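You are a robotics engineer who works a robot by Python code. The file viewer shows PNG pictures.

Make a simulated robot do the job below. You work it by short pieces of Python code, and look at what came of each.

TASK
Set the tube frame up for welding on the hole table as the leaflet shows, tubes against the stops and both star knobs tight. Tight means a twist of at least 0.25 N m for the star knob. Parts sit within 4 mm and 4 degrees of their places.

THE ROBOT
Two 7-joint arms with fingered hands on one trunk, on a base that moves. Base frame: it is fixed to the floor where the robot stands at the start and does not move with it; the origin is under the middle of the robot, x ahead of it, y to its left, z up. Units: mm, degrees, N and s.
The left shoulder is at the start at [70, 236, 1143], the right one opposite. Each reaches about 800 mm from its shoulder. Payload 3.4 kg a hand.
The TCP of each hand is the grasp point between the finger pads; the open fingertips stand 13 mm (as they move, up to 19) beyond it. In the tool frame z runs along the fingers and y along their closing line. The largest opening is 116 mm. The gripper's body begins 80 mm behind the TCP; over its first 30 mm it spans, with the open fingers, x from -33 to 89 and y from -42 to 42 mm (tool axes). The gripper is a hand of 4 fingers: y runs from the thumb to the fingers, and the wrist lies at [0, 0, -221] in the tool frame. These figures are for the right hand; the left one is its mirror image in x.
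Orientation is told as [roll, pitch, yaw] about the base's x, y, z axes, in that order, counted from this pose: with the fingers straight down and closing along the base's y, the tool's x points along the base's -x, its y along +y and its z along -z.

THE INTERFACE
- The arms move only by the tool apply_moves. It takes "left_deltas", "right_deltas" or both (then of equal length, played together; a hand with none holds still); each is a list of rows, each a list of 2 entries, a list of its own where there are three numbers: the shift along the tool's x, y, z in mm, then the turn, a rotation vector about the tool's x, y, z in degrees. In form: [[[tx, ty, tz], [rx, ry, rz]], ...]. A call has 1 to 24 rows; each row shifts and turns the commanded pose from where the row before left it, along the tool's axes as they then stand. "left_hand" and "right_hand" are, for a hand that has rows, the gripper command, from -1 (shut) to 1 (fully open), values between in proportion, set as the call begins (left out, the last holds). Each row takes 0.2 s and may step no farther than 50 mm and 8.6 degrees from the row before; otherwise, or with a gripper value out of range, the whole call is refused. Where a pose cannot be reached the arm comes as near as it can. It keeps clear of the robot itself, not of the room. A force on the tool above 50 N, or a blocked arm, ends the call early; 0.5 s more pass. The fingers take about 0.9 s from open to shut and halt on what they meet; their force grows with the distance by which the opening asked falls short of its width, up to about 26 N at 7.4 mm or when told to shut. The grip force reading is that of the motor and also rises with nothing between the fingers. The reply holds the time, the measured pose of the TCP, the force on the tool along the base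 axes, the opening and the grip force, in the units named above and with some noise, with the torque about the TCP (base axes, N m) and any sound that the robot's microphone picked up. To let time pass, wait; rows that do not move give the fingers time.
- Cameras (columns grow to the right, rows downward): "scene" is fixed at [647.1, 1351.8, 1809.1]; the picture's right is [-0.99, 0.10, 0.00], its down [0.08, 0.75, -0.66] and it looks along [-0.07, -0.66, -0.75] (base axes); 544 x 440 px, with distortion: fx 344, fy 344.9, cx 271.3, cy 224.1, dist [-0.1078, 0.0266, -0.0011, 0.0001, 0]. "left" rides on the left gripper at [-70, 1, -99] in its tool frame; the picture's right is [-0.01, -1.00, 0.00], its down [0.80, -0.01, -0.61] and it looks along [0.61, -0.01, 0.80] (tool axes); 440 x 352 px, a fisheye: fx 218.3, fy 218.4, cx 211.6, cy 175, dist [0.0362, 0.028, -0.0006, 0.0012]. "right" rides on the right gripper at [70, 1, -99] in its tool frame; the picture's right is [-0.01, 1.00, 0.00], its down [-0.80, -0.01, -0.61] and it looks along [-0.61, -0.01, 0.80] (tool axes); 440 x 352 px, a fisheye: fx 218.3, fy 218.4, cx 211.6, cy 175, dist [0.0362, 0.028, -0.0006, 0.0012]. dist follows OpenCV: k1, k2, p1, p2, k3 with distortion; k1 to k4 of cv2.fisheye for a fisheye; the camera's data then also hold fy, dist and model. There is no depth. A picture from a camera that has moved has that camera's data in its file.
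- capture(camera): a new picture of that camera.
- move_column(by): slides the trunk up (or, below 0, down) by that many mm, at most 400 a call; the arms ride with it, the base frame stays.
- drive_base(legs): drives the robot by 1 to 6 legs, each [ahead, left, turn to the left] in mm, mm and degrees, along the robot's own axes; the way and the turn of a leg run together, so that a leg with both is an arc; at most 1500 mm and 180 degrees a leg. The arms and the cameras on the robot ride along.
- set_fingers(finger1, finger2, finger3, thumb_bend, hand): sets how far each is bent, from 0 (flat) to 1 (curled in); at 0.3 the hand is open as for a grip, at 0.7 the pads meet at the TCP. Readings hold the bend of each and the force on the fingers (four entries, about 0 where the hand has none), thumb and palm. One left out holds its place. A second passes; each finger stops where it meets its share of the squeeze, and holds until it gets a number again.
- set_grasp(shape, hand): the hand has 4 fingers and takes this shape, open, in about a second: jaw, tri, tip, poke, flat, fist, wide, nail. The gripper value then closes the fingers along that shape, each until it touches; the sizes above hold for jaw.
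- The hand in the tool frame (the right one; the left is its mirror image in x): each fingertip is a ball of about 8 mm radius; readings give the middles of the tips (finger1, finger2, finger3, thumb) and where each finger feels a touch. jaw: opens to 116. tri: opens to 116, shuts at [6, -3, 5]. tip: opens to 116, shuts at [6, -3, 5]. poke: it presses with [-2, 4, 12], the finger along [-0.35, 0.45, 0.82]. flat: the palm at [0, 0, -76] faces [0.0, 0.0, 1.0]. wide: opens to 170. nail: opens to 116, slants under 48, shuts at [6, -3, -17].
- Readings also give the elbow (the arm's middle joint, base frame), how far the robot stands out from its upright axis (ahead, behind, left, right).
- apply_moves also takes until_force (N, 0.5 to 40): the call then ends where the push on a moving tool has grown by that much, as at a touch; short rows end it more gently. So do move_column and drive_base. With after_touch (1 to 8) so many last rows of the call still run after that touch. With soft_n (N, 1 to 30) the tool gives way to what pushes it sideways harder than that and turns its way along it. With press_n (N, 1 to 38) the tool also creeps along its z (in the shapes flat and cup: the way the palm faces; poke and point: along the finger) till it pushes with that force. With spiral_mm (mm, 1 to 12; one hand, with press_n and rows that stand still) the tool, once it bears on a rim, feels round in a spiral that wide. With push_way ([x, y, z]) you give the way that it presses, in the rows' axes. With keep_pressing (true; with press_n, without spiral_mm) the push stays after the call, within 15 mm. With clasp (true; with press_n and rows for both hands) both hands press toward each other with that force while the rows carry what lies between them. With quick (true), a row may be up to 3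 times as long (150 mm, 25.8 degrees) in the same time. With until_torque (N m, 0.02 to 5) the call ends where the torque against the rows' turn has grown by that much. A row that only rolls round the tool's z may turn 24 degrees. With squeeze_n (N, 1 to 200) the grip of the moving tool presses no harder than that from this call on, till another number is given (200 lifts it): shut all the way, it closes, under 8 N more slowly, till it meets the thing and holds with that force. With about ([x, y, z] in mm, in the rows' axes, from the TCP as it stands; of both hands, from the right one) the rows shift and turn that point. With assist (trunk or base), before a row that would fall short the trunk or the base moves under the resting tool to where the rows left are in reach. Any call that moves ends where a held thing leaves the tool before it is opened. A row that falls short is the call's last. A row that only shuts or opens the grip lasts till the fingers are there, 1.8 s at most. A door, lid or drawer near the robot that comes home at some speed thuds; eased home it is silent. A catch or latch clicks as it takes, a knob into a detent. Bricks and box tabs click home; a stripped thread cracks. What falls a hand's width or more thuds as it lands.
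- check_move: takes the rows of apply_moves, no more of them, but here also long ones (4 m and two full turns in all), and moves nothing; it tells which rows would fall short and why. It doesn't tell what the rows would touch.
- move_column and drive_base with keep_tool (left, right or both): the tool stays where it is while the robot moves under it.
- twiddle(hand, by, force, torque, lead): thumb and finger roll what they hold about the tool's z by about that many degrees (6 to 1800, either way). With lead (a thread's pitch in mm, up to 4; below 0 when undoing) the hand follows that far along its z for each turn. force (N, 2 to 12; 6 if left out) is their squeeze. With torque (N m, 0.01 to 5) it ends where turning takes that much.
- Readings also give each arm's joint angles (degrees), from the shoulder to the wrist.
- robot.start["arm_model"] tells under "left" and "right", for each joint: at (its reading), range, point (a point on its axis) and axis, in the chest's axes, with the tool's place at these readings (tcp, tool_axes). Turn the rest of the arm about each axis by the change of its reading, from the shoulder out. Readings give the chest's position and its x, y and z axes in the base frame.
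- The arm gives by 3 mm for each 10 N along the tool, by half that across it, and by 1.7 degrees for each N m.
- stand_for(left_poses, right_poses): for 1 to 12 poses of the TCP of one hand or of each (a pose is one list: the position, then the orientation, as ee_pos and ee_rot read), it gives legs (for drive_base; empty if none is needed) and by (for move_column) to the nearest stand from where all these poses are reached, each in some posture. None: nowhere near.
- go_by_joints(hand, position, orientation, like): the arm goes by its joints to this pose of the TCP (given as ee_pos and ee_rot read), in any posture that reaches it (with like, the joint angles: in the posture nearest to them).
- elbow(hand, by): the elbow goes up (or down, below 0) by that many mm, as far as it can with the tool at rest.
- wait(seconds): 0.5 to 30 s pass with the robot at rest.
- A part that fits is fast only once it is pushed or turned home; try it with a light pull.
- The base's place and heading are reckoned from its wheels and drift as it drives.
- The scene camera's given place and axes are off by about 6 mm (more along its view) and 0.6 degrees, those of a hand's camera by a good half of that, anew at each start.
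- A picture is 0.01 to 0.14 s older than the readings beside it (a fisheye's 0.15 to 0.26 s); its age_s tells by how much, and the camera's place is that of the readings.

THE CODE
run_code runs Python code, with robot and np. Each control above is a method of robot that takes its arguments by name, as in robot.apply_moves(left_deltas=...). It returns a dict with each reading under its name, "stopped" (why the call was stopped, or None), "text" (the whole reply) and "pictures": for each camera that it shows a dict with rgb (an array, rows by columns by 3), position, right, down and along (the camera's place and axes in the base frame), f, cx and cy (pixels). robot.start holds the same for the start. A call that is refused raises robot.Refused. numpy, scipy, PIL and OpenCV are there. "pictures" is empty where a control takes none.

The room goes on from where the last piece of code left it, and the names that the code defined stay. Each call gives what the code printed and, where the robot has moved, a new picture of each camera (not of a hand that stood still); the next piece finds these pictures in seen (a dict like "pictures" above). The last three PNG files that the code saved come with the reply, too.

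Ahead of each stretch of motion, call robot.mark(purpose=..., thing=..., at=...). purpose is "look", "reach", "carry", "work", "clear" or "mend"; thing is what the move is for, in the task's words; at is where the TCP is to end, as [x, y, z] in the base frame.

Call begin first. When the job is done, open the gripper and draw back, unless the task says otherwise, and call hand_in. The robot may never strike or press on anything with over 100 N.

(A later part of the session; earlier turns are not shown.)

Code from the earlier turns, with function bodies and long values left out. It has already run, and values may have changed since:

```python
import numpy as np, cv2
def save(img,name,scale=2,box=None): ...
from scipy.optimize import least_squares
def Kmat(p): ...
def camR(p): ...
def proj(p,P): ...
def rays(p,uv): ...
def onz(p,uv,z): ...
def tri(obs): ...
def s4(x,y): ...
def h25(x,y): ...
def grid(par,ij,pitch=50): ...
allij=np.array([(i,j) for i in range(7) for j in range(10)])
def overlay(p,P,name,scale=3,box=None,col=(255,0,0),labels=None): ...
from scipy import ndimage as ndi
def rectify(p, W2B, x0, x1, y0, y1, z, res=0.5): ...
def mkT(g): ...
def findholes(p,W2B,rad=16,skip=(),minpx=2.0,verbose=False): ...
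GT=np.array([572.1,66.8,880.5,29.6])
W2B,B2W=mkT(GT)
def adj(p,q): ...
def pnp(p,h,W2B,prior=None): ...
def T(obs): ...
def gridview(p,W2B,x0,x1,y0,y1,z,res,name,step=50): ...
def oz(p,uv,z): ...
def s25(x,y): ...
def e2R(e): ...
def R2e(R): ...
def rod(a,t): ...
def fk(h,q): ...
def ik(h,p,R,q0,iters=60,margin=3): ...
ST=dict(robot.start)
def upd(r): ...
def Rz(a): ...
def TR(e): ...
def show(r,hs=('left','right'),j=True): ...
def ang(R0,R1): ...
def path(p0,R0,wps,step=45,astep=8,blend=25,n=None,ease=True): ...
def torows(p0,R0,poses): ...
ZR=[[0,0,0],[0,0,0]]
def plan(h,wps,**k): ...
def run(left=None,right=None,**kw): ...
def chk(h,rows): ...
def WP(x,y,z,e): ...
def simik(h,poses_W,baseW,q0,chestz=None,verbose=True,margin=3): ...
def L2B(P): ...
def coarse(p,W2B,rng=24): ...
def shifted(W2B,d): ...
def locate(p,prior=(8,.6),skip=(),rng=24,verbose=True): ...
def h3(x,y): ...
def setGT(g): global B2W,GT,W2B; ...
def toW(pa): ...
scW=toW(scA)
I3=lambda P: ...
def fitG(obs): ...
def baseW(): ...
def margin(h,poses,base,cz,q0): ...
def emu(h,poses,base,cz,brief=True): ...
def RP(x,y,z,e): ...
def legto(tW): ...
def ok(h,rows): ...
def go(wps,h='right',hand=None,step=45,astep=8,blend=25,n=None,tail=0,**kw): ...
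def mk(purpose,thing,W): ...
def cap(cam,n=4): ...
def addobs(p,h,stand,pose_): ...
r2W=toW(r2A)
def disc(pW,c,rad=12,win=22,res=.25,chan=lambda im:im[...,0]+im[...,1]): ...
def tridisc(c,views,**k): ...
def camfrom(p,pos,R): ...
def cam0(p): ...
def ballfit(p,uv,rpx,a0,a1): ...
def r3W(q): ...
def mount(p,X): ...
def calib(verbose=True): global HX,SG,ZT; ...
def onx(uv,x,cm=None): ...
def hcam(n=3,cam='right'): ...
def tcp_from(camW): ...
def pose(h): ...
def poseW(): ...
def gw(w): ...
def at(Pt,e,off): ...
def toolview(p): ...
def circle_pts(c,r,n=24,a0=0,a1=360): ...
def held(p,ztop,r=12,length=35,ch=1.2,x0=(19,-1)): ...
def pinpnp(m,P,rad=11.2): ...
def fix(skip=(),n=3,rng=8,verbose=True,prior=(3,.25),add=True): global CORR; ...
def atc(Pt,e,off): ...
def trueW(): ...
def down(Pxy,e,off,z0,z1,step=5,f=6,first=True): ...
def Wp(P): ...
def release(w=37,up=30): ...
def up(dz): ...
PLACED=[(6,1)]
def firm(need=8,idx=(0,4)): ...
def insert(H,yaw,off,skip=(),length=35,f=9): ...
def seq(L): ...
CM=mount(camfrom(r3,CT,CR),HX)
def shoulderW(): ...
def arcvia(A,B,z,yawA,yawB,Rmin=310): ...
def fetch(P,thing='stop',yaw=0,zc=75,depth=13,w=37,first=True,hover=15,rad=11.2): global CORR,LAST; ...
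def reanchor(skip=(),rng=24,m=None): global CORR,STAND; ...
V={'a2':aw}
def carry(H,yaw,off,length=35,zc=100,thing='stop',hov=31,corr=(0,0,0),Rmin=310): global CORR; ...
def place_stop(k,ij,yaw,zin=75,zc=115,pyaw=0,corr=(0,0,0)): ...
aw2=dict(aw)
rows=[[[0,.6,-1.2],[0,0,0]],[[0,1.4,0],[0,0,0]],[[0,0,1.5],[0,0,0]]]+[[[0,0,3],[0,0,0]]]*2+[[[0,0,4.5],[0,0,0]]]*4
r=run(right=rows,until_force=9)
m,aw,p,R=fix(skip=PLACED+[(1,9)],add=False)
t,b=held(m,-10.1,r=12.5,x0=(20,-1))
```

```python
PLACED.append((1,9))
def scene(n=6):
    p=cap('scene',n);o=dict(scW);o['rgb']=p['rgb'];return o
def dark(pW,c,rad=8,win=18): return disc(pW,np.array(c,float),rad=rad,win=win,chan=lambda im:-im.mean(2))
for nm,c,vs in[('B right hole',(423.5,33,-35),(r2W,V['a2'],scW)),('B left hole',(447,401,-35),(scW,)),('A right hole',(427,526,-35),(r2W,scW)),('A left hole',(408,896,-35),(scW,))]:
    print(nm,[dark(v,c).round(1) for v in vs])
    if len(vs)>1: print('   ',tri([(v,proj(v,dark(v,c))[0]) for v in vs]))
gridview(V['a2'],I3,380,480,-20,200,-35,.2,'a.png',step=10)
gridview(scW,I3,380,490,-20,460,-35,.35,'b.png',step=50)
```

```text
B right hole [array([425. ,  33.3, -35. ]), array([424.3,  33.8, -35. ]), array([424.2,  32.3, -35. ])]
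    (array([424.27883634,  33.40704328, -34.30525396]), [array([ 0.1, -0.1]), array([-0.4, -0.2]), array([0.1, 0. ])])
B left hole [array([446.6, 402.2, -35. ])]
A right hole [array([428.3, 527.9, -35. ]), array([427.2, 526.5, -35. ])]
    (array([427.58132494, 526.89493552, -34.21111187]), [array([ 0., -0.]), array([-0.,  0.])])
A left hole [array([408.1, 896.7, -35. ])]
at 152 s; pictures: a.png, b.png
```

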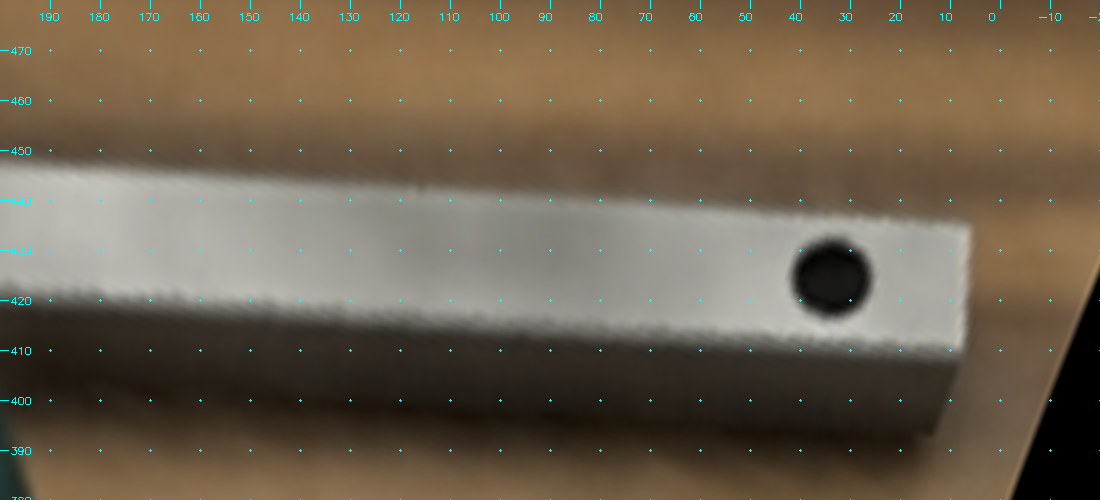

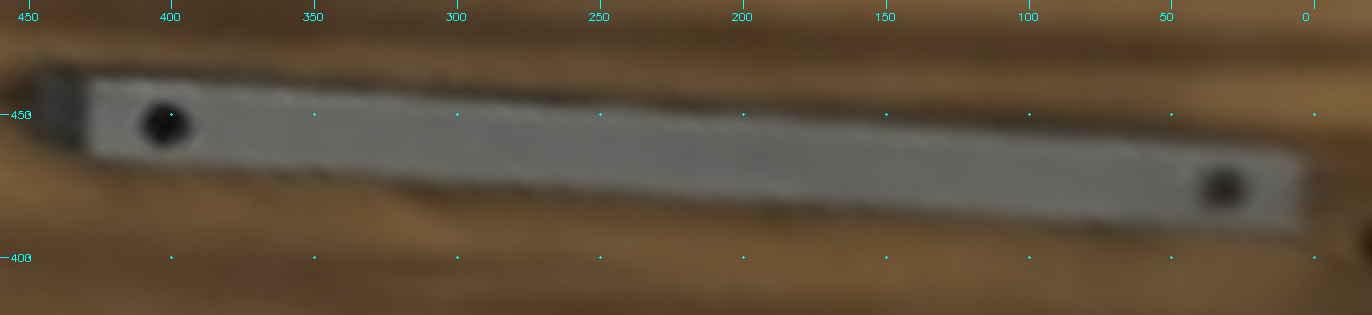

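```python
release()
TB=np.array([435.4,217.8,-49.]);YB=86.55
JAW=np.array([0,0,5.])
CORR=(np.zeros(3),np.eye(3))
mk('reach','long tube',TB+[0,0,5])
wps=[up(72),WP(300,310,95,[0,0,75]),atc(TB+[0,0,55],[0,0,YB],JAW)]
p0,R0=pose('right');print(chk('right',torows(p0,R0,wps+[atc(TB,[0,0,YB],JAW)])))
```

```text
right hand would fall short: row 4 (row 4: the arm is stretched; short by 6.0 mm and 0.0 degrees; the last pose is in reach with the trunk moved by -50.0 mm; with assist the robot looks for a place from which the rows are in reach)
right fingertips at the last pose, as now bent (base frame): [[823.0, 463.0, 832.0], [805.0, 497.0, 832.0], [852.0, 521.0, 832.0], [869.0, 488.0, 832.0]]
at 154 s; pictures: scene, right
```

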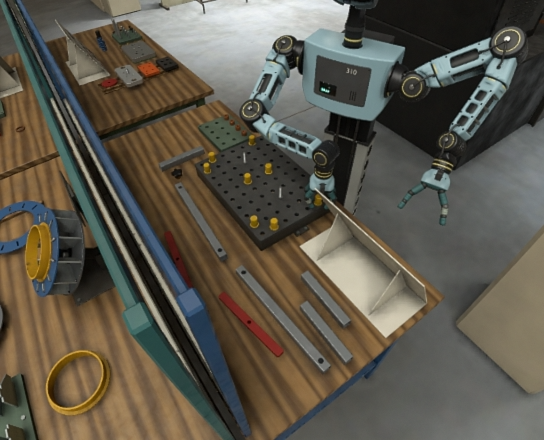

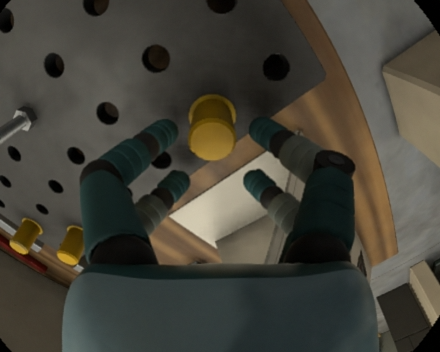

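```python
wps=[up(72),WP(300,310,95,[0,0,75]),atc(TB+[0,0,115],[0,0,YB],JAW)]
r=go(wps,hand=gw(58),blend=35);show(r,['right'])
m,aw,p,R=fix(skip=PLACED);V['overB']=aw
r=upd(robot.move_column(by=-60));show(r,['right']);print(ST['chest position'])
m,aw,p,R=fix(skip=PLACED);V['hovB']=aw
u=Rz(YB)@[1,0,0];n_=Rz(YB)@[0,1,0]
overlay(aw,np.array([[435.4,217.8,-35]+u*a+n_*b for a in np.arange(-212,213,20) for b in(-12.5,12.5)]),'a.png',3)
```

```text
right W [436.3 216.8  66.5] rot [ 0.1 -0.1 86.3] F [-0.4 -0.3 -0.1] T [-0.04 -0.05 -0.01] w 58.0 g 0.1 ff [0.0, 0.1, 0.1, 0.1, 0.0, 0.0]
   q [73.2, 31.7, -75.0, 47.4, -104.4, 84.4, 42.2] elbow [181.  45. 326.]
  > right joints allow a turn about the tool's z of: [130.0, -210.0]
holes 18 coarse (0, -2) dpos(W) [2.17 0.39 1.21] drot(W) [0.04 0.01 0.03] rms 0.103
true [438.46 217.25  67.74] [ 6.000e-02 -1.000e-01  8.631e+01] corr [2.12 0.47 1.27]
right W [434.4 217.2   8.3] rot [ 0.  -0.2 86.3] F [ 0.6 -0.1  0.1] T [-0.02  0.   -0.03] w 58.0 g 0.0 ff [0.0, 0.0, 0.0, 0.0, 0.0, 0.0]
   q [73.5, 32.0, -75.6, 47.9, -103.8, 84.4, 42.4] elbow [181.  48. 266.]
[238.6, 171.8, 1213.6]
holes 15 coarse (-4, 0) dpos(W) [3.03 1.56 0.2 ] drot(W) [-0.11 -0.06  0.07] rms 0.21
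true [437.44 218.55   8.33] [-5.000e-02 -1.100e-01  8.637e+01] corr [3.06 1.37 0.07]
at 159 s; pictures: scene, right, left, a.png
```

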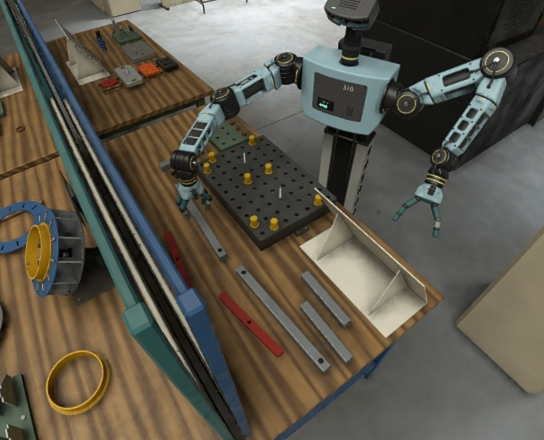

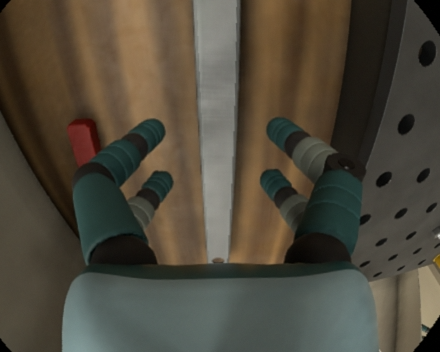

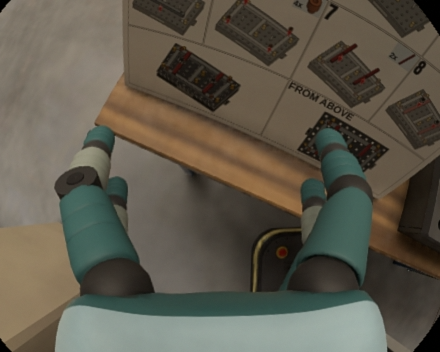

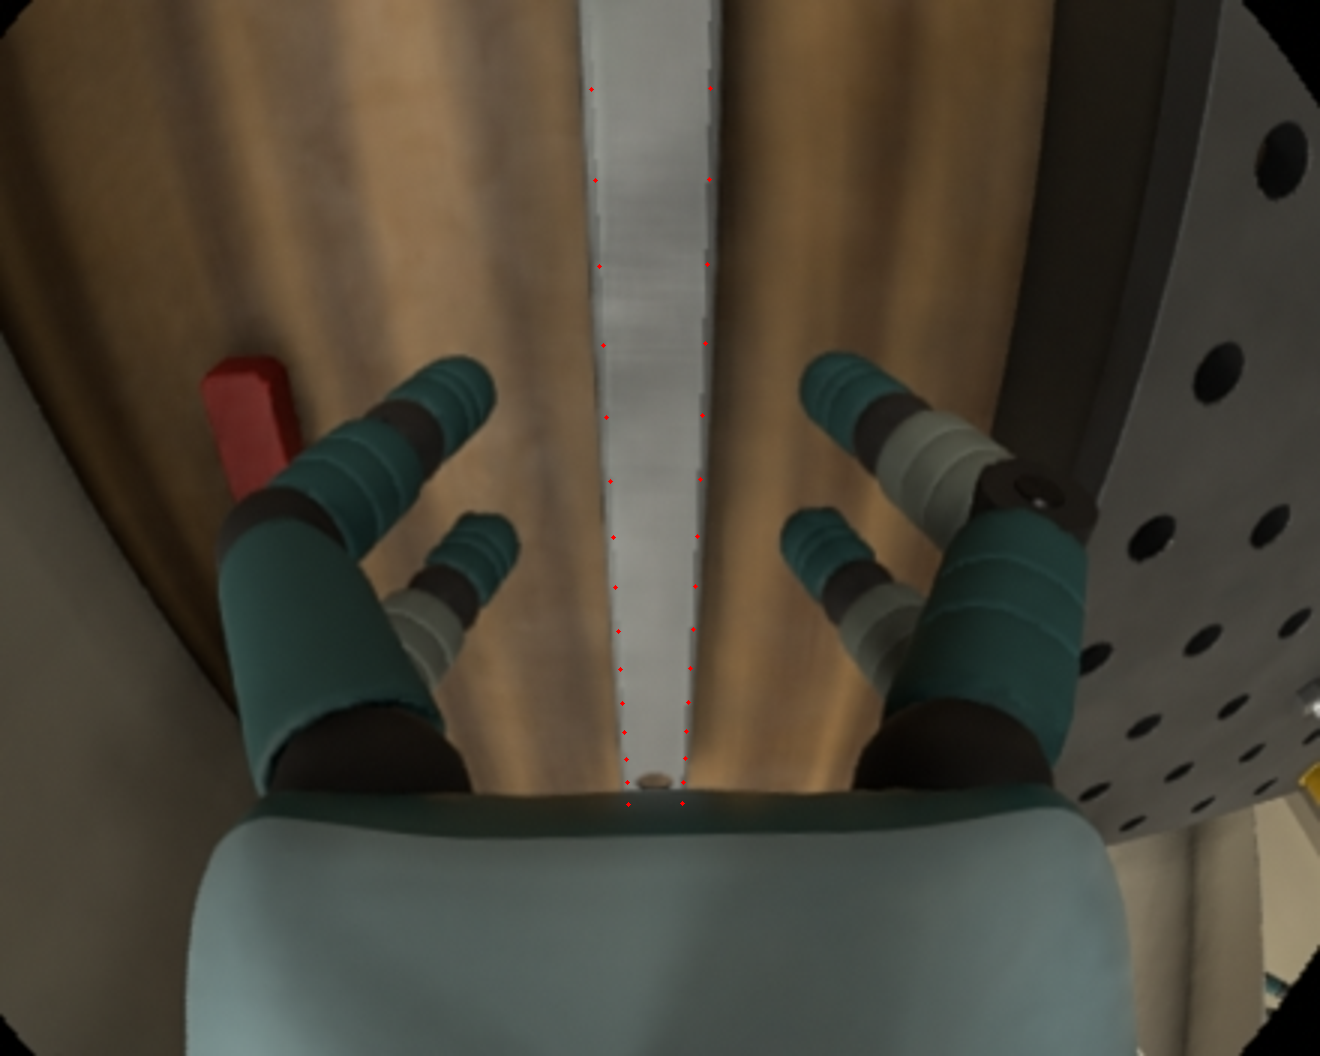

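```python
e=[0,0,YB]
r=go([atc(TB+[0,0,25],e,JAW),atc(TB,e,JAW)],step=22,blend=10);show(r,['right'])
r=run(right=[ZR]*4,right_hand=-1);show(r,['right']);print(ST['right_fingertips'],ST.get('right_touch'))
m=hcam(4);p,R=trueW();print(p.round(2),R2e(R).round(2));GB=(p,R,m)
mw=camfrom(m,p+R@CM['position'],R@camR(CM))
overlay(mw,np.c_[allij*50.,np.zeros(70)],'a.png',3)
```

```text
right W [434.1 215.8 -45.5] rot [ 0.2 -0.2 86.9] F [ 0.3 -0.3  0.3] T [ 0.01 -0.01  0.02] w 58.0 g 0.0 ff [0.0, 0.1, 0.0, 0.0, 0.0, 0.1]
   q [69.3, 28.3, -76.5, 40.7, -104.3, 78.3, 38.8] elbow [178.  65. 247.]
  > right joints allow a turn about the tool's z of: [130.0, -210.0]
right W [433.4 215.6 -45.3] rot [ 0.2 -0.1 86.8] F [ 1.4 -0.4  0. ] T [-0.04  0.09  0.05] w 25.2 g 25.3 ff [24.5, 23.2, 22.2, 0.0, 25.9, 0.1]
   q [69.2, 28.2, -76.5, 40.6, -104.2, 78.3, 38.7] elbow [177.  62. 245.]
  > right joints allow a turn about the tool's z of: [130.0, -210.0]
[[19.0, 19.5, 5.7], [-19.2, 20.2, 4.1], [-19.0, -19.3, 3.8], [18.8, -18.7, 3.9]] [[18.8, 15.2, 5.0], [-18.9, 15.1, 4.2], [-18.4, -15.2, 4.1], [19.0, -14.8, 4.2]]
[436.44 216.96 -45.23] [8.000e-02 2.000e-02 8.686e+01]
at 162 s; pictures: scene, right, a.png
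```

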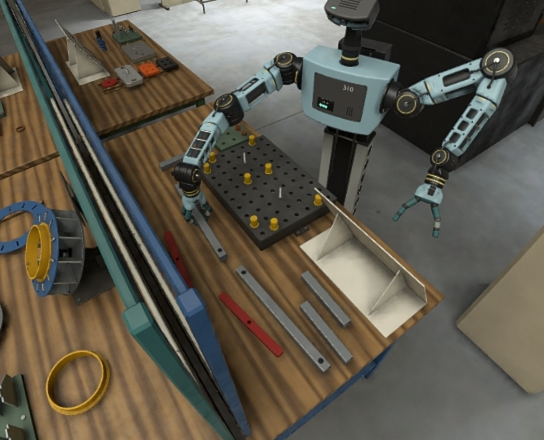

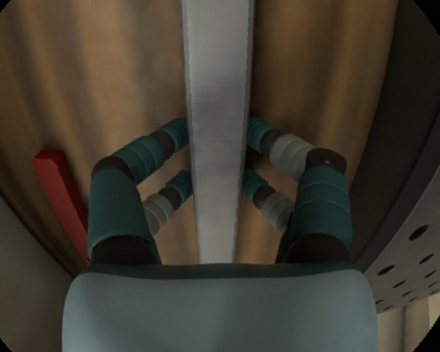

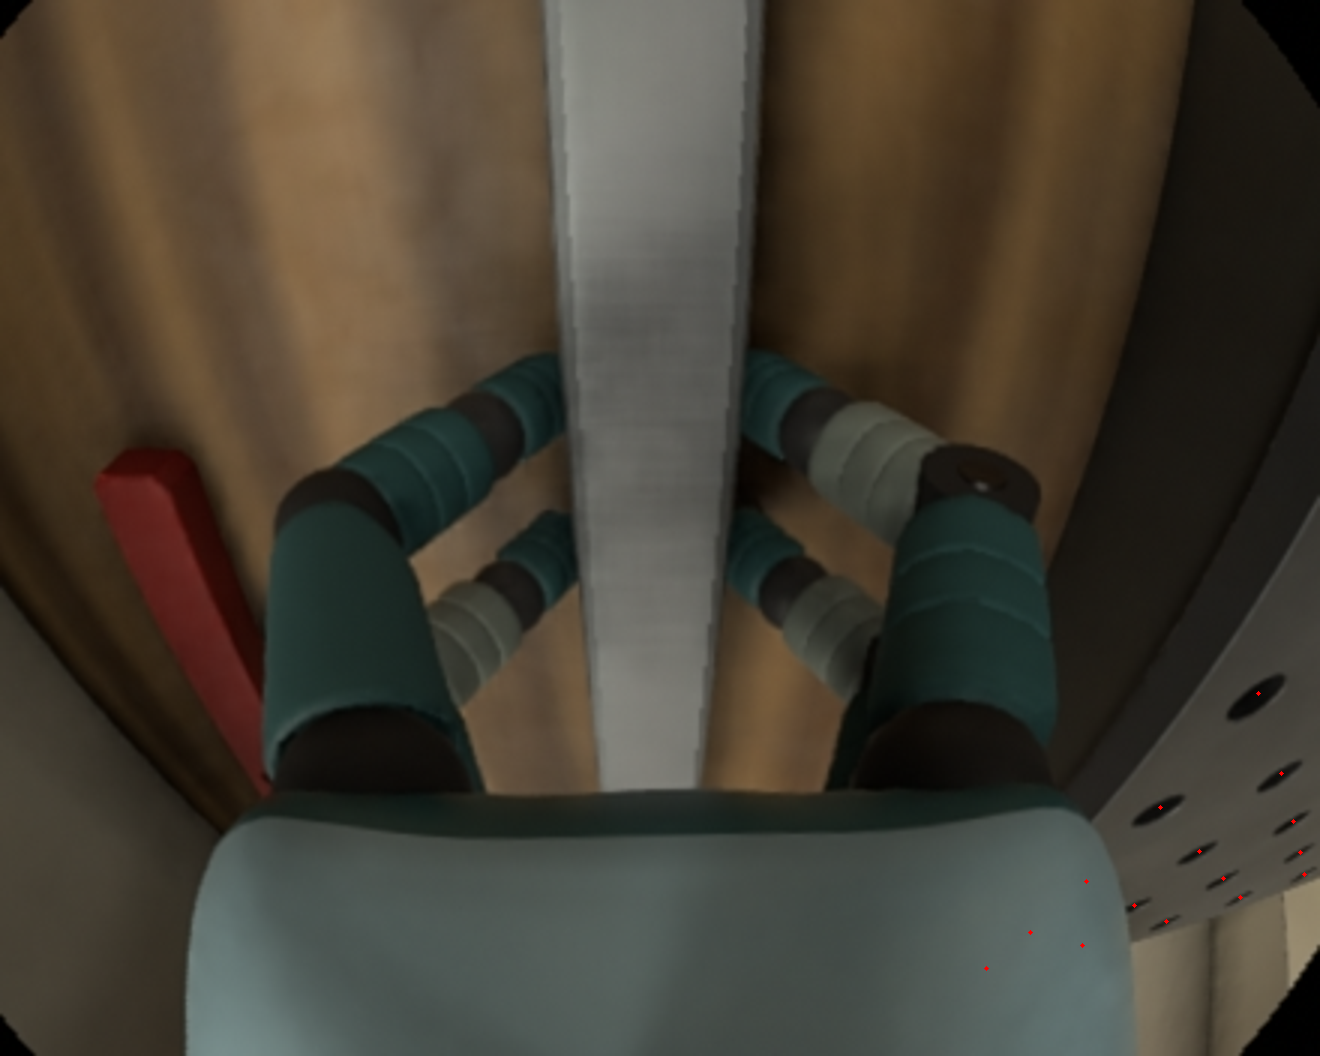

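```python
def tubeframe(c,yaw):
    R=Rz(yaw);return lambda P:np.asarray(P,float)@R.T+np.array([c[0],c[1],0])
def profile(v,c,yaw,z=-35,a0=-80,a1=60):
    im=rectify(v,tubeframe(c,yaw),a0,a1,-9,9,z,.2).astype(float).mean(2).mean(1)
    return ndi.gaussian_filter1d(im,2)-ndi.gaussian_filter1d(im,25)
def lag(a,b):
    n=len(a);s=[np.corrcoef(a[30:-30],b[30+k:n-30+k])[0,1] for k in range(-25,26)];k=int(np.argmax(s));return (k-25)*.2,round(max(s),2)
pg=profile(mw,TB,YB);print('hov',lag(profile(V['hovB'],TB,YB),pg),'over',lag(profile(V['overB'],TB,YB),pg))
a,h=locate(m,prior=(2,.15),rng=4,skip=PLACED) if False else (None,None)
def edges(v,F,z,a0,a1,half=15,step=6):
    """centre line of a grey tube seen from above in frame F; returns offset at 0, slope(deg), width"""
    im=v['rgb'].astype(float);pts=[]
    for a in np.arange(a0,a1,step):
        o=[]
        for sgn in(-1,1):
            s=sgn*np.arange(half-7,half+4,.05);val=0
            for da in(-2,-1,0,1,2):
                q=proj(v,F(np.c_[np.full(len(s),a+da),s,np.full(len(s),z)]));val=val+ndi.map_coordinates(im[...,2],[q[:,1],q[:,0]],order=1)
            d=-np.gradient(ndi.gaussian_filter1d(val,6));o.append(s[np.argmax(d)])
        pts.append((a,(o[0]+o[1])/2,o[1]-o[0]))
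    pts=np.array(pts);f=least_squares(lambda q:q[0]+q[1]*pts[:,0]-pts[:,1],[0,0],loss='cauchy',f_scale=.2)
    return f.x[0].round(2),np.degrees(f.x[1]).round(2),np.median(pts[:,2]).round(1),pts.round(1)
print(edges(V['hovB'],tubeframe(TB,YB),-36,-80,160)[:3],edges(V['overB'],tubeframe(TB,YB),-36,-80,160)[:3],edges(mw,tubeframe(TB,YB),-36,-75,90)[:3])
E=edges(toolview(m),I3,-9,-90,80);print(E)
print('centre in tool',GB[1].T@(TB+[0,0,-1]-GB[0]))
```

```text
hov (4.4, np.float64(0.42)) over (-5.0, np.float64(0.31))
(np.float64(-0.28), np.float64(-0.31), np.float64(27.1)) (np.float64(-0.72), np.float64(0.06), np.float64(27.0)) (np.float64(-0.54), np.float64(-0.14), np.float64(28.7))
(np.float64(0.03), np.float64(0.99), np.float64(28.9), array([[-90. ,  -0.1,  28.9],
       [-84. ,   0.1,  28.9],
       [-78. ,   0.1,  28.9],
       [-72. ,  -1. ,  27.1],
       [-66. ,  -1.2,  26.8],
       [-60. ,  -0.9,  26.9],
       [-54. ,  -1. ,  27. ],
       [-48. ,  -0.9,  26.5],
       [-42. ,   0.3,  28.4],
       [-36. ,  -0.7,  26.8],
       [-30. ,  -0.6,  26.5],
       [-24. ,  -0.6,  26.8],
       [-18. ,  -0.6,  26.5],
       [-12. ,  -0.8,  27.2],
       [ -6. ,   0.2,  29.3],
       [  0. ,  -0.7,  27.4],
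       [  6. ,   0.7,  29.3],
       [ 12. ,   0.8,  29.2],
       [ 18. ,  -0.5,  27.1],
       [ 24. ,  -0.4,  27.2],
       [ 30. ,   0.6,  29.4],
       [ 36. ,   0.9,  29.6],
       [ 42. ,   0.9,  29.5],
       [ 48. ,   1. ,  29.3],
       [ 54. ,   1. ,  29.3],
       [ 60. ,   1.1,  29.1],
       [ 66. ,   1.2,  29.3],
       [ 72. ,   1.2,  29.1],
       [ 78. ,   1.2,  29.1]]))
centre in tool [-0.78798999  1.07999621  4.76635184]
at 162 s; pictures: none, as the robot has not moved
```

```python
offT=np.array([-.8,.7,4.8]);dyaw=-.38   # tube yaw = hand yaw + dyaw
mk('carry','long tube',[271.5,225,20])
p,R=pose('right');CORR=(np.array([2.,1,.5]),np.eye(3));e=[0,0,90-dyaw]
rows=torows(p,R,[(p+[0,0,z],R) for z in(4,12)]);p1=p+[0,0,12]
rows+=torows(p1,R,path(p1,R,[(p+[0,0,125],R),atc([271.5,225,74],e,offT),atc([271.5,225,60],e,offT)],step=32,blend=30));ok('right',rows)
r=run(right=rows);show(r,['right'])
m,aw,p,R=fix(skip=PLACED);print('tube centre',(p+R@offT).round(2));HB=(p,R,m,aw)
E=edges(toolview(m),I3,-9,-90,80);print(E[:3],E[3][::3].tolist())
s=scene(8)
def box(c,yaw,L,w=30,z0=-15,z1=15,n=12,R=None):
    R=Rz(yaw) if R is None else R;P=[]
    for z in(z1,):
        for a in np.linspace(-L/2,L/2,n):
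            for b in(-w/2,w/2):P.append([a,b,z])
    for a in(-L/2,L/2):
        for b in(-w/2,w/2):P.append([a,b,z0])
    return np.array(P)@R.T+c
overlay(s,box(p+R@offT,R2e(R)[2]+dyaw,424),'a.png',9,(190,130,290,240))
```

```text
right W [271.2 223.1  64. ] rot [-0.2 -0.  90.2] F [ 0.7 -0.3 -9.3] T [-0.03 -0.03  0.02] w 25.1 g 26.3 ff [25.4, 22.6, 21.8, 0.1, 26.0, 0.0]
   q [70.1, 55.6, -73.6, 106.9, -101.0, 92.8, 73.1] elbow [153. -62. 275.]
  > right joints allow a turn about the tool's z of: [100.0, -240.0]
holes 17 coarse (-1, 0) dpos(W) [2.11 0.63 0.99] drot(W) [-0.13 -0.08  0.1 ] rms 0.051
true [273.28 223.47  64.86] [-0.23  0.1  90.25] corr [2.13 0.39 0.83]
tube centre [272.6  224.26  60.05]
(np.float64(0.82), np.float64(0.82), np.float64(29.2)) [[-90.0, -0.3, 29.2], [-72.0, -0.4, 29.4], [-54.0, 0.1, 29.2], [-36.0, 0.4, 29.1], [-18.0, 0.5, 28.6], [0.0, 0.8, 28.9], [18.0, 1.0, 29.1], [36.0, 1.6, 29.2], [54.0, 1.8, 29.2], [72.0, 1.6, 30.1]]
at 166 s; pictures: scene, right, a.png
```

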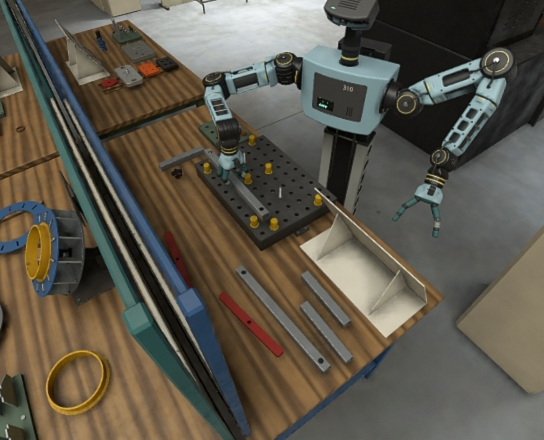

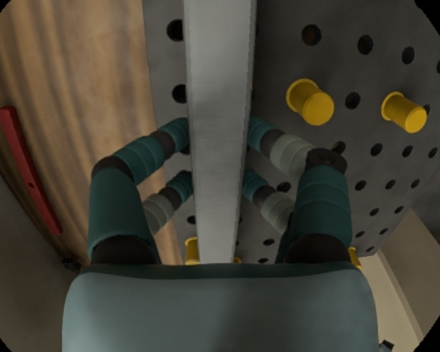

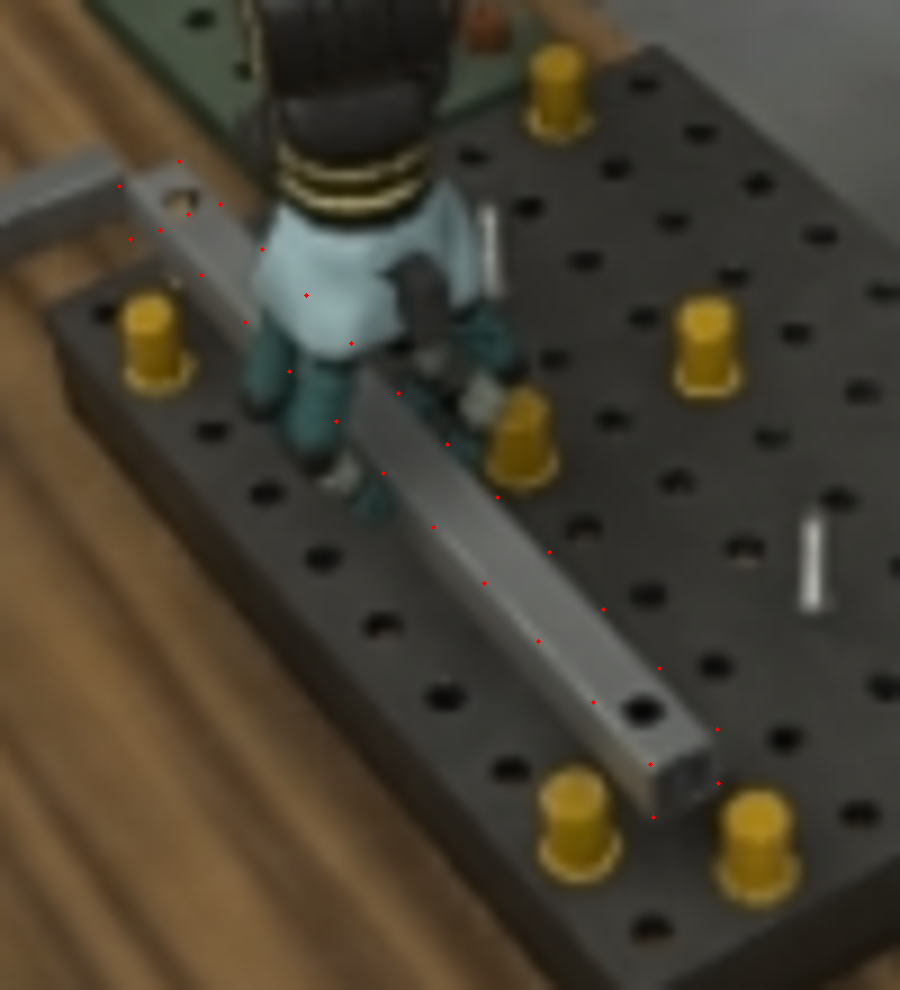

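```python
print('left hole by scene',dark(s,(272.6,409,75)).round(1))
print('pins by scene',[disc(s,np.array([x,y,35.]),rad=11.5).round(1) for x,y in((300,400),(250,450),(300,50),(100,200))])
gridview(aw,I3,240,305,130,330,72,.16,'a.png',step=10)
gridview(s,I3,220,330,-20,480,75,.36,'b.png',step=25)
```

```text
left hole by scene [275.5 412.6  75. ]
pins by scene [array([302. , 401.2,  35. ]), array([251. , 451.2,  35. ]), array([301.3,  52.6,  35. ]), array([101.3, 201.9,  35. ])]
at 166 s; pictures: a.png, b.png
```

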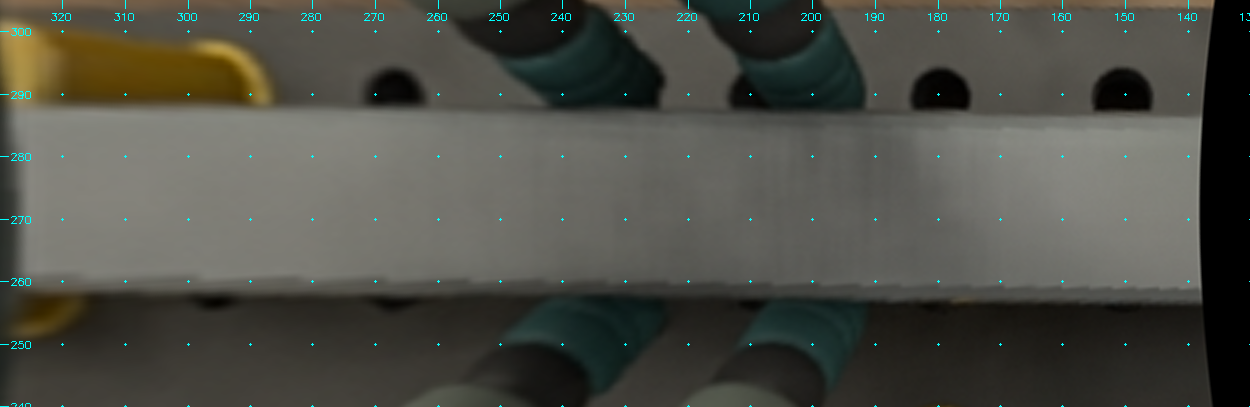

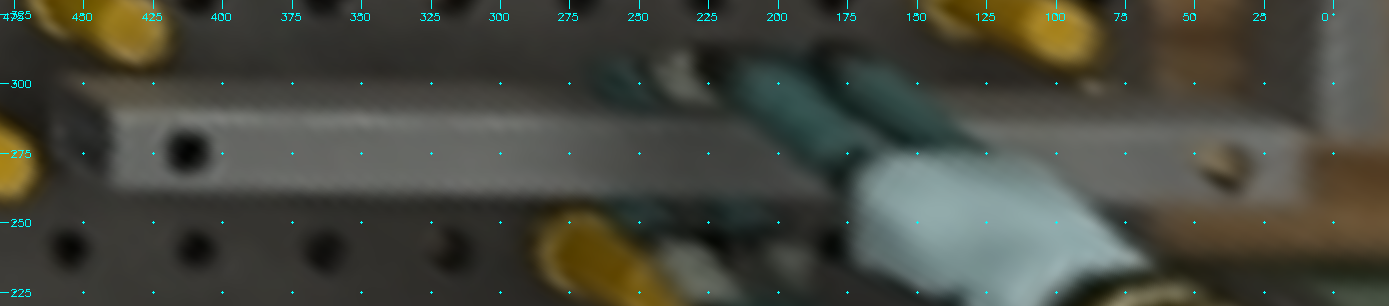

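```python
dyaw=-.8;offT=np.array([-1.3,.8,4.8]);e=[0,0,90-dyaw]
r=down([271.2,225],e,offT,56,17,step=5,f=5);show(r,['right'])
m,aw,p,R=fix(skip=PLACED);print('tube centre',(p+R@offT).round(2))
gridview(aw,I3,240,305,130,330,(p+R@offT)[2]+12,.16,'a.png',step=10)
```

```text
right W [269.  223.9  21.3] rot [ 0.   0.1 90.7] F [-0.3  0.5 -9.3] T [-0.01 -0.01  0.  ] w 25.1 g 25.7 ff [25.2, 22.9, 22.4, 0.0, 25.6, 0.0]
   q [66.0, 54.7, -75.9, 105.2, -104.8, 87.9, 72.3] elbow [153. -62. 262.]
  > right joints allow a turn about the tool's z of: [100.0, -240.0]
holes 17 coarse (-1, -1) dpos(W) [1.94 0.36 1.47] drot(W) [-0.04  0.    0.02] rms 0.08
true [270.92 224.16  22.68] [3.000e-02 1.500e-01 9.074e+01] corr [1.91 0.28 1.42]
tube centre [270.1  225.44  17.88]
at 168 s; pictures: scene, right, a.png
```

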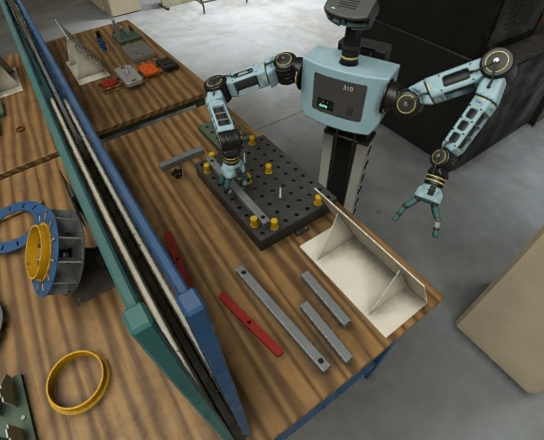

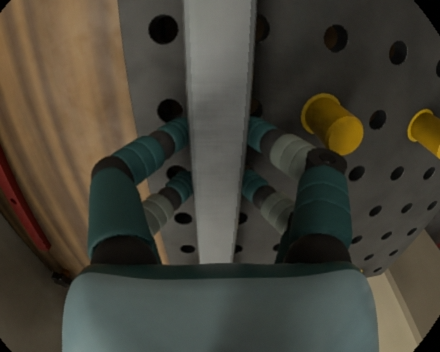

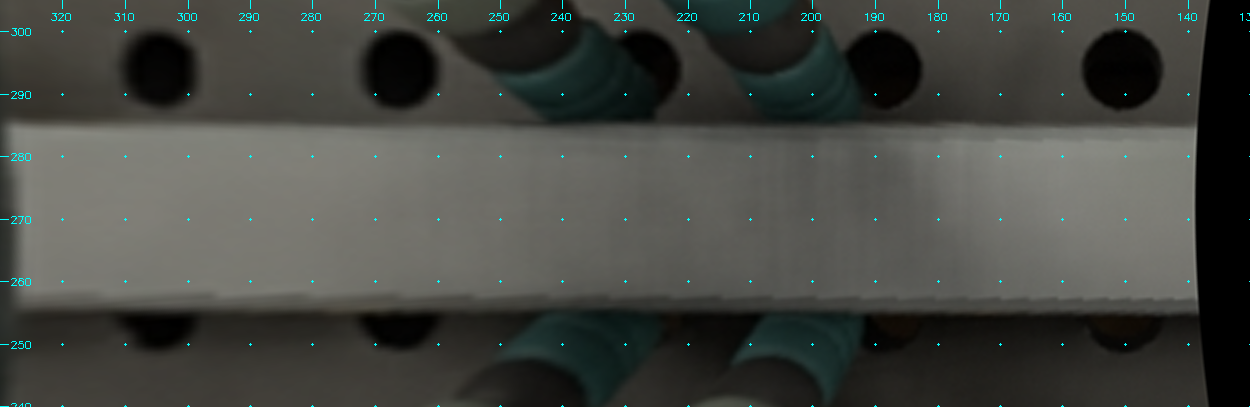

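```python
def nudge(dW,n,f=None,**kw):
    p,R=poseW();d=(R.T@np.array(dW,float)).round(3).tolist()
    if f: kw['until_force']=f
    r=run(right=[[d,[0,0,0]]]*n,**kw)
    print(r['stopped'],'F',(Rz(-GT[3])@ST['right_force']).round(1),'T',(Rz(-GT[3])@ST['right_torque']).round(2),'p',trueW()[0].round(1))
    return r
nudge([.5,0,-1.2],4,f=7)
mk('work','long tube against the stops',[274,224,20])
nudge([1,0,0],5,f=9)
m,aw,p,R=fix(skip=PLACED);print('tube centre',(p+R@offT).round(2))
gridview(aw,I3,240,305,130,330,27,.16,'a.png',step=10)
```

```text
stopped in row 4 (right hand): the force on the tool changed by as much as was asked; the commanded pose now lies on the row's line, as far along as the tool got F [-0.3 -1.6 -6.3] T [0.07 0.04 0.03] p [272.4 223.2  20.3]
None F [-7.1 -0.4 -4.6] T [0.05 0.11 0.02] p [274.4 224.5  21.3]
holes 18 coarse (-3, 2) dpos(W) [ 0.47  0.87 -1.05] drot(W) [-0.08 -0.18  0.06] rms 0.089
true [273.18 224.94  18.76] [ 2.800e-01 -2.000e-02  9.088e+01] corr [ 0.73  0.71 -1.16]
tube centre [272.33 226.23  13.97]
at 171 s; pictures: scene, a.png
```

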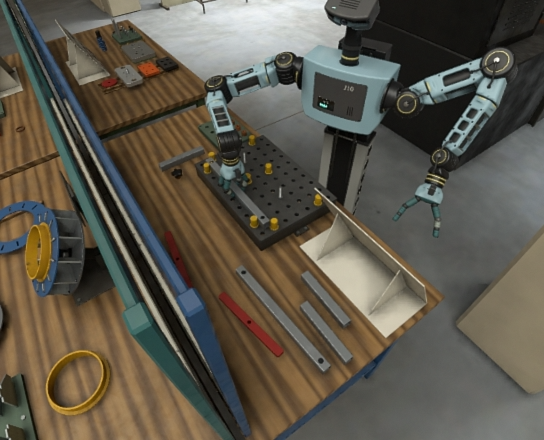

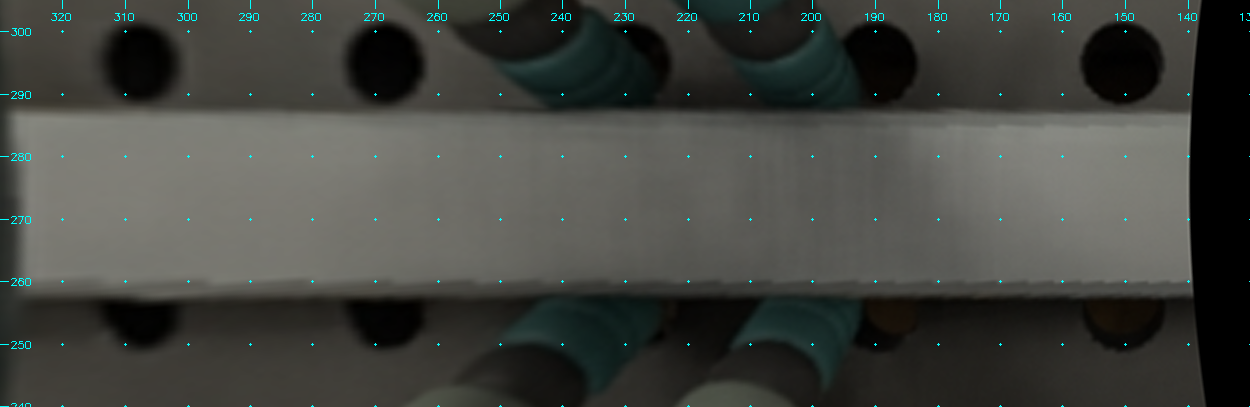

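```python
def rel(w,thing,upz=60):
    p,R=pose('right');mk('clear',thing,B2W(p)+[0,0,upz]);return run(right=[ZR],right_hand=gw(w))
rel(52,'long tube',80)
r=upd(robot.move_column(by=80));print(r['stopped'],ST['chest position'])
m,aw,p,R=fix(skip=PLACED);V['overRear']=aw
E=edges(aw,tubeframe([272.5,225],90),28,-80,200);print('rear tube',E[:3])
T3=np.array([333,-151,-49.])
mk('reach','short tube',T3+[0,0,5]);CORR=(np.array([1.,0,0]),np.eye(3))
r=go([atc(T3+[0,0,135],[0,0,20],JAW),atc(T3+[0,0,65],[0,0,0],JAW)],blend=45);show(r,['right'])
m,aw,p,R=fix(skip=PLACED);V['hov3']=aw
gridview(aw,I3,200,460,-200,-100,-35,.25,'a.png',step=10)
gridview(r2W,I3,200,460,-200,-100,-35,.25,'b.png',step=10)
```

```text
None [237.4, 171.9, 1293.0]
holes 22 coarse (-3, 0) dpos(W) [ 1.91  0.62 -1.42] drot(W) [ 0.02 -0.03 -0.03] rms 0.074
true [272.98 224.9   97.42] [ 4.400e-01 -4.000e-02  9.082e+01] corr [ 2.02  0.66 -1.4 ]
rear tube (np.float64(-0.01), np.float64(-0.06), np.float64(29.2))
right W [ 333.3 -153.3   17.9] rot [ 0.2  0.2 -0. ] F [ 0.5  0.8 -0.3] T [ 0.02  0.01 -0.01] w 51.7 g 0.0 ff [0.0, 0.0, 0.0, 0.0, 0.1, 0.0]
   q [46.9, 85.4, -75.2, 72.5, -84.0, 62.1, 99.2] elbow [  63. -169.  377.]
  > right joints allow a turn about the tool's z of: [70.0, -270.0]
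holes 1 coarse (-1, -3) dpos(W) [0.93 0.7  1.13] drot(W) [ 0.03 -0.02 -0.01] rms 0.0
true [ 334.3  -152.52   19.01] [ 0.22  0.18 -0.05] corr [0.97 0.74 1.16]
at 178 s; pictures: scene, right, left, a.png, b.png
```

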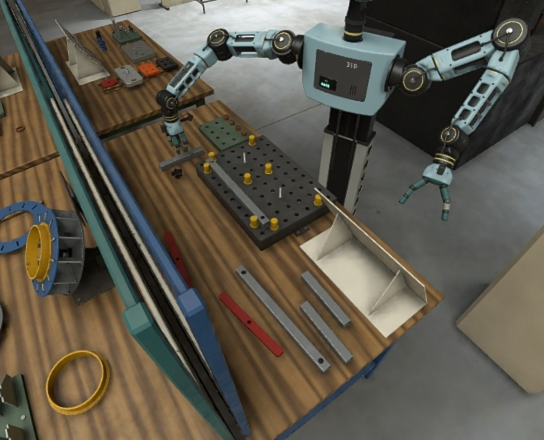

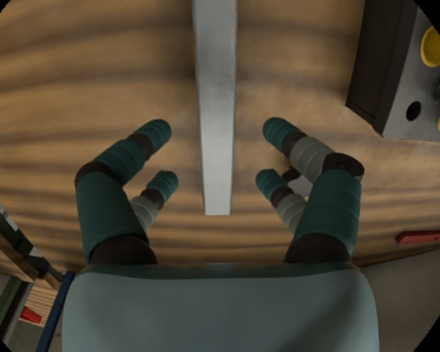

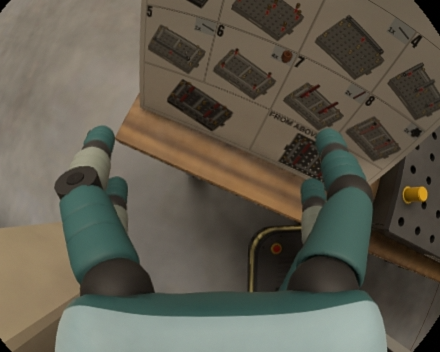

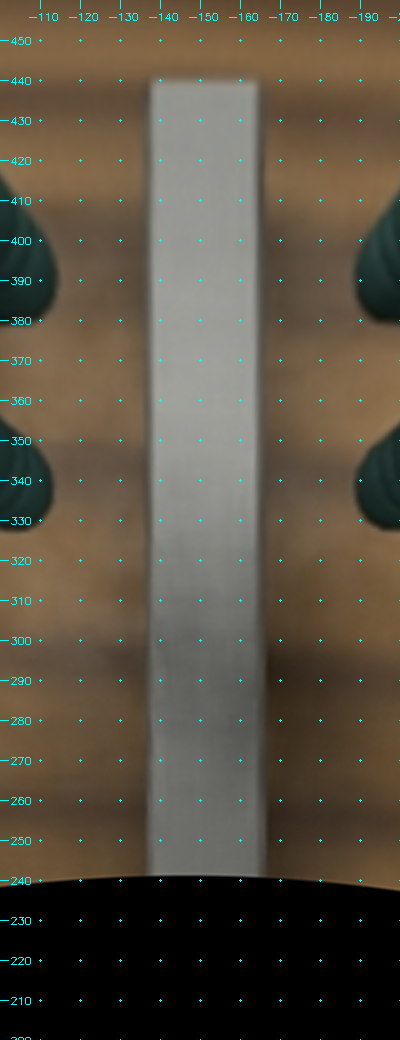

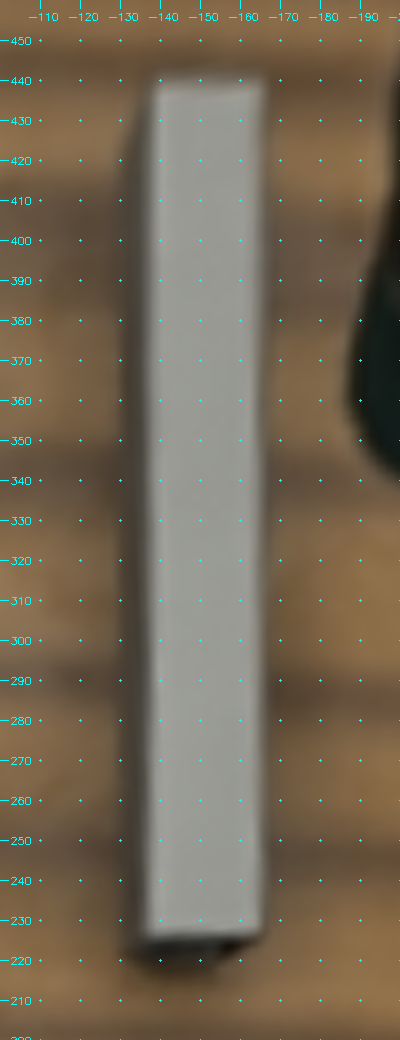

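```python
def grab_tube(C,yaw,thing):
    e=[0,0,yaw]
    r=go([atc(C+[0,0,25],e,JAW),atc(C,e,JAW)],step=24,blend=10)
    if r['stopped']: show(r,['right']);raise RuntimeError('stopped')
    r=run(right=[ZR]*4,right_hand=-1);firm(idx=(0,1,2,4))
    p,R=trueW();p2=B2W(ST['right_ee_pos'])+CORR[0];off=R.T@(C+[0,0,-1]-(p+p2)/2)
    print('grip',ST['right_finger forces'],ST['right_width'],'centre in tool',off.round(1))
    return off
def lift_to(wps,dz,step=40,blend=35):
    p,R=pose('right');rows=torows(p,R,[(p+[0,0,z],R) for z in(4,12)]);p1=p+[0,0,12]
    w=[(p+[0,0,dz],R)]+wps;rows+=torows(p1,R,path(p1,R,w,step=step,blend=blend))
    if len(rows)<=24: ok('right',rows)
    else: ok('right',torows(p,R,[(p1,R)]+path(p1,R,w,step=step*2,astep=16,blend=blend)))
    r=run(right=rows);show(r,['right'])
    if r['stopped']: raise RuntimeError('stopped')
    return r
T3=np.array([333.2,-151.2,-49.])
offS=grab_tube(T3,0,'short tube')
mk('carry','short tube',[150,27.5,20]);CORR=(np.array([1.5,0,0]),np.eye(3));e=[0,0,0]
lift_to([atc([190,-10,75],e,offS),atc([145,34,66],e,offS),atc([145,34,52],e,offS)],125)
m,aw,p,R=fix(skip=PLACED);print('tube centre',(p+R@offS).round(2))
E=edges(toolview(m),I3,offS[2]-13,-90,80);print(E[:3])
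gridview(aw,I3,40,290,-30,90,(p+R@offS)[2]+13,.25,'a.png',step=10)
```

```text
grip [23.3, 23.7, 24.0, 0.0, 23.5, 0.0] 26.5 centre in tool [ 0.3 -0.9  6.8]
right W [146.2  35.4  59.9] rot [-0.1 -0.  -0.1] F [ 1.9 -0.1 -4.5] T [ 0.01  0.01 -0.01] w 26.6 g 26.1 ff [23.9, 23.9, 23.7, 0.0, 24.3, 0.1]
   q [46.7, 101.5, -79.5, 138.0, -110.1, 62.9, 156.2] elbow [  11. -196.  428.]
  > right joints allow a turn about the tool's z of: [10.0, -330.0]
holes 10 coarse (-1, -3) dpos(W) [0.68 1.59 2.31] drot(W) [-0.09 -0.11 -0.  ] rms 0.067
true [147.06  36.8   62.3 ] [-0.19 -0.15 -0.06] corr [0.89 1.42 2.45]
tube centre [146.76  35.91  55.52]
(np.float64(-0.8), np.float64(0.08), np.float64(27.2))
at 185 s; pictures: scene, right, a.png
```

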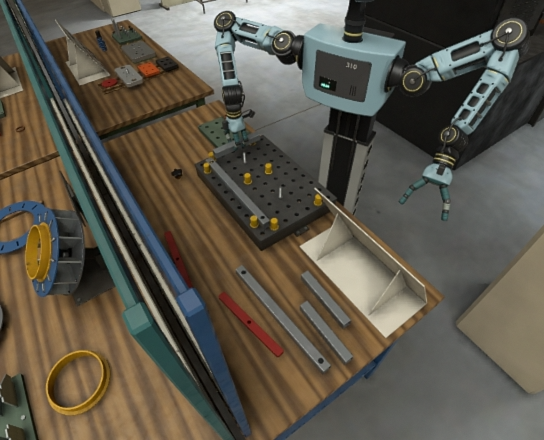

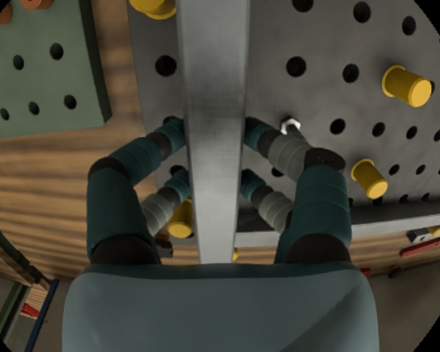

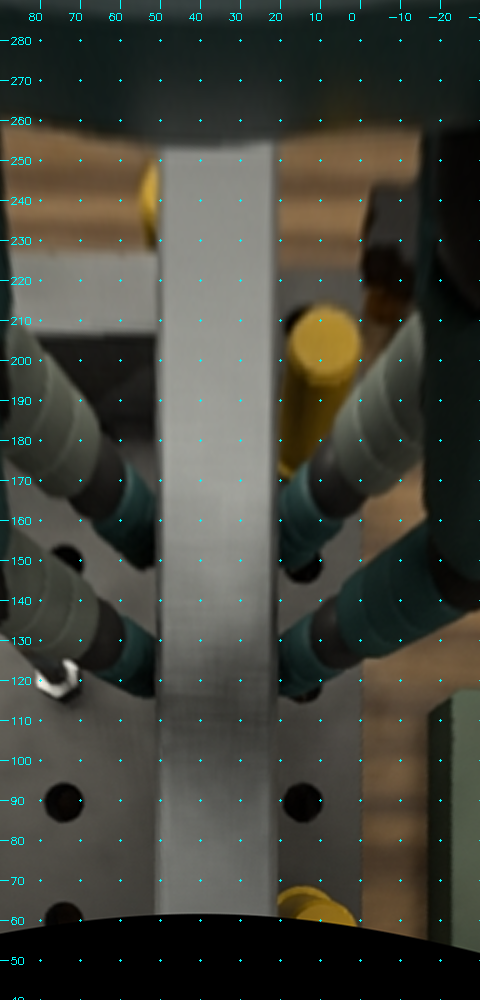

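```python
r=down([145.5,31.5],e,offS,51,13.5,step=5,f=3.5);show(r,['right'],j=False)
mk('work','short tube against the stops',[150.5,27.5,21])
nudge([0,-1.5,0],5,f=6)
nudge([1.5,0,0],6,f=8)
m,aw,p,R=fix(skip=PLACED);print('tube centre',(p+R@offS).round(2))
print(edges(aw,tubeframe([150,27.5],0),28,-80,90)[:3])
gridview(aw,I3,40,290,-30,90,28,.25,'a.png',step=10)
```

```text
STOPPED: stopped in row 9 (right hand): the force on the tool changed by as much as was asked; the commanded pose now lies on the row's line, as far along as the tool got
right W [141.7  31.8  19.3] rot [0.2 0.3 0. ] F [-0.3 -0.7 -4.1] T [ 0.03 -0.11 -0.02] w 26.8 g 26.6 ff [23.8, 26.3, 26.0, 0.1, 23.9, 0.0]
  > right joints allow a turn about the tool's z of: [10.0, -330.0]
  > stopped in row 9 (right hand): the force on the tool changed by as much as was asked; the commanded pose now lies on the row's line, as far along as the tool got
None F [ 0.1  3.2 -4.1] T [ 0.05 -0.13 -0.04] p [142.2  27.2  23.2]
None F [-2.   2.3 -3.4] T [ 0.03  0.03 -0.02] p [151.2  26.8  24.4]
holes 5 coarse (2, -1) dpos(W) [ 0.22  2.21 -0.52] drot(W) [-0.   -0.01 -0.04] rms 0.039
true [150.59  27.51  21.44] [ 0.33  0.6  -0.03] corr [ 0.23  2.15 -0.51]
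tube centre [150.2   26.67  14.65]
(np.float64(-0.86), np.float64(-0.0), np.float64(30.2))
at 191 s; pictures: scene, right, a.png
```

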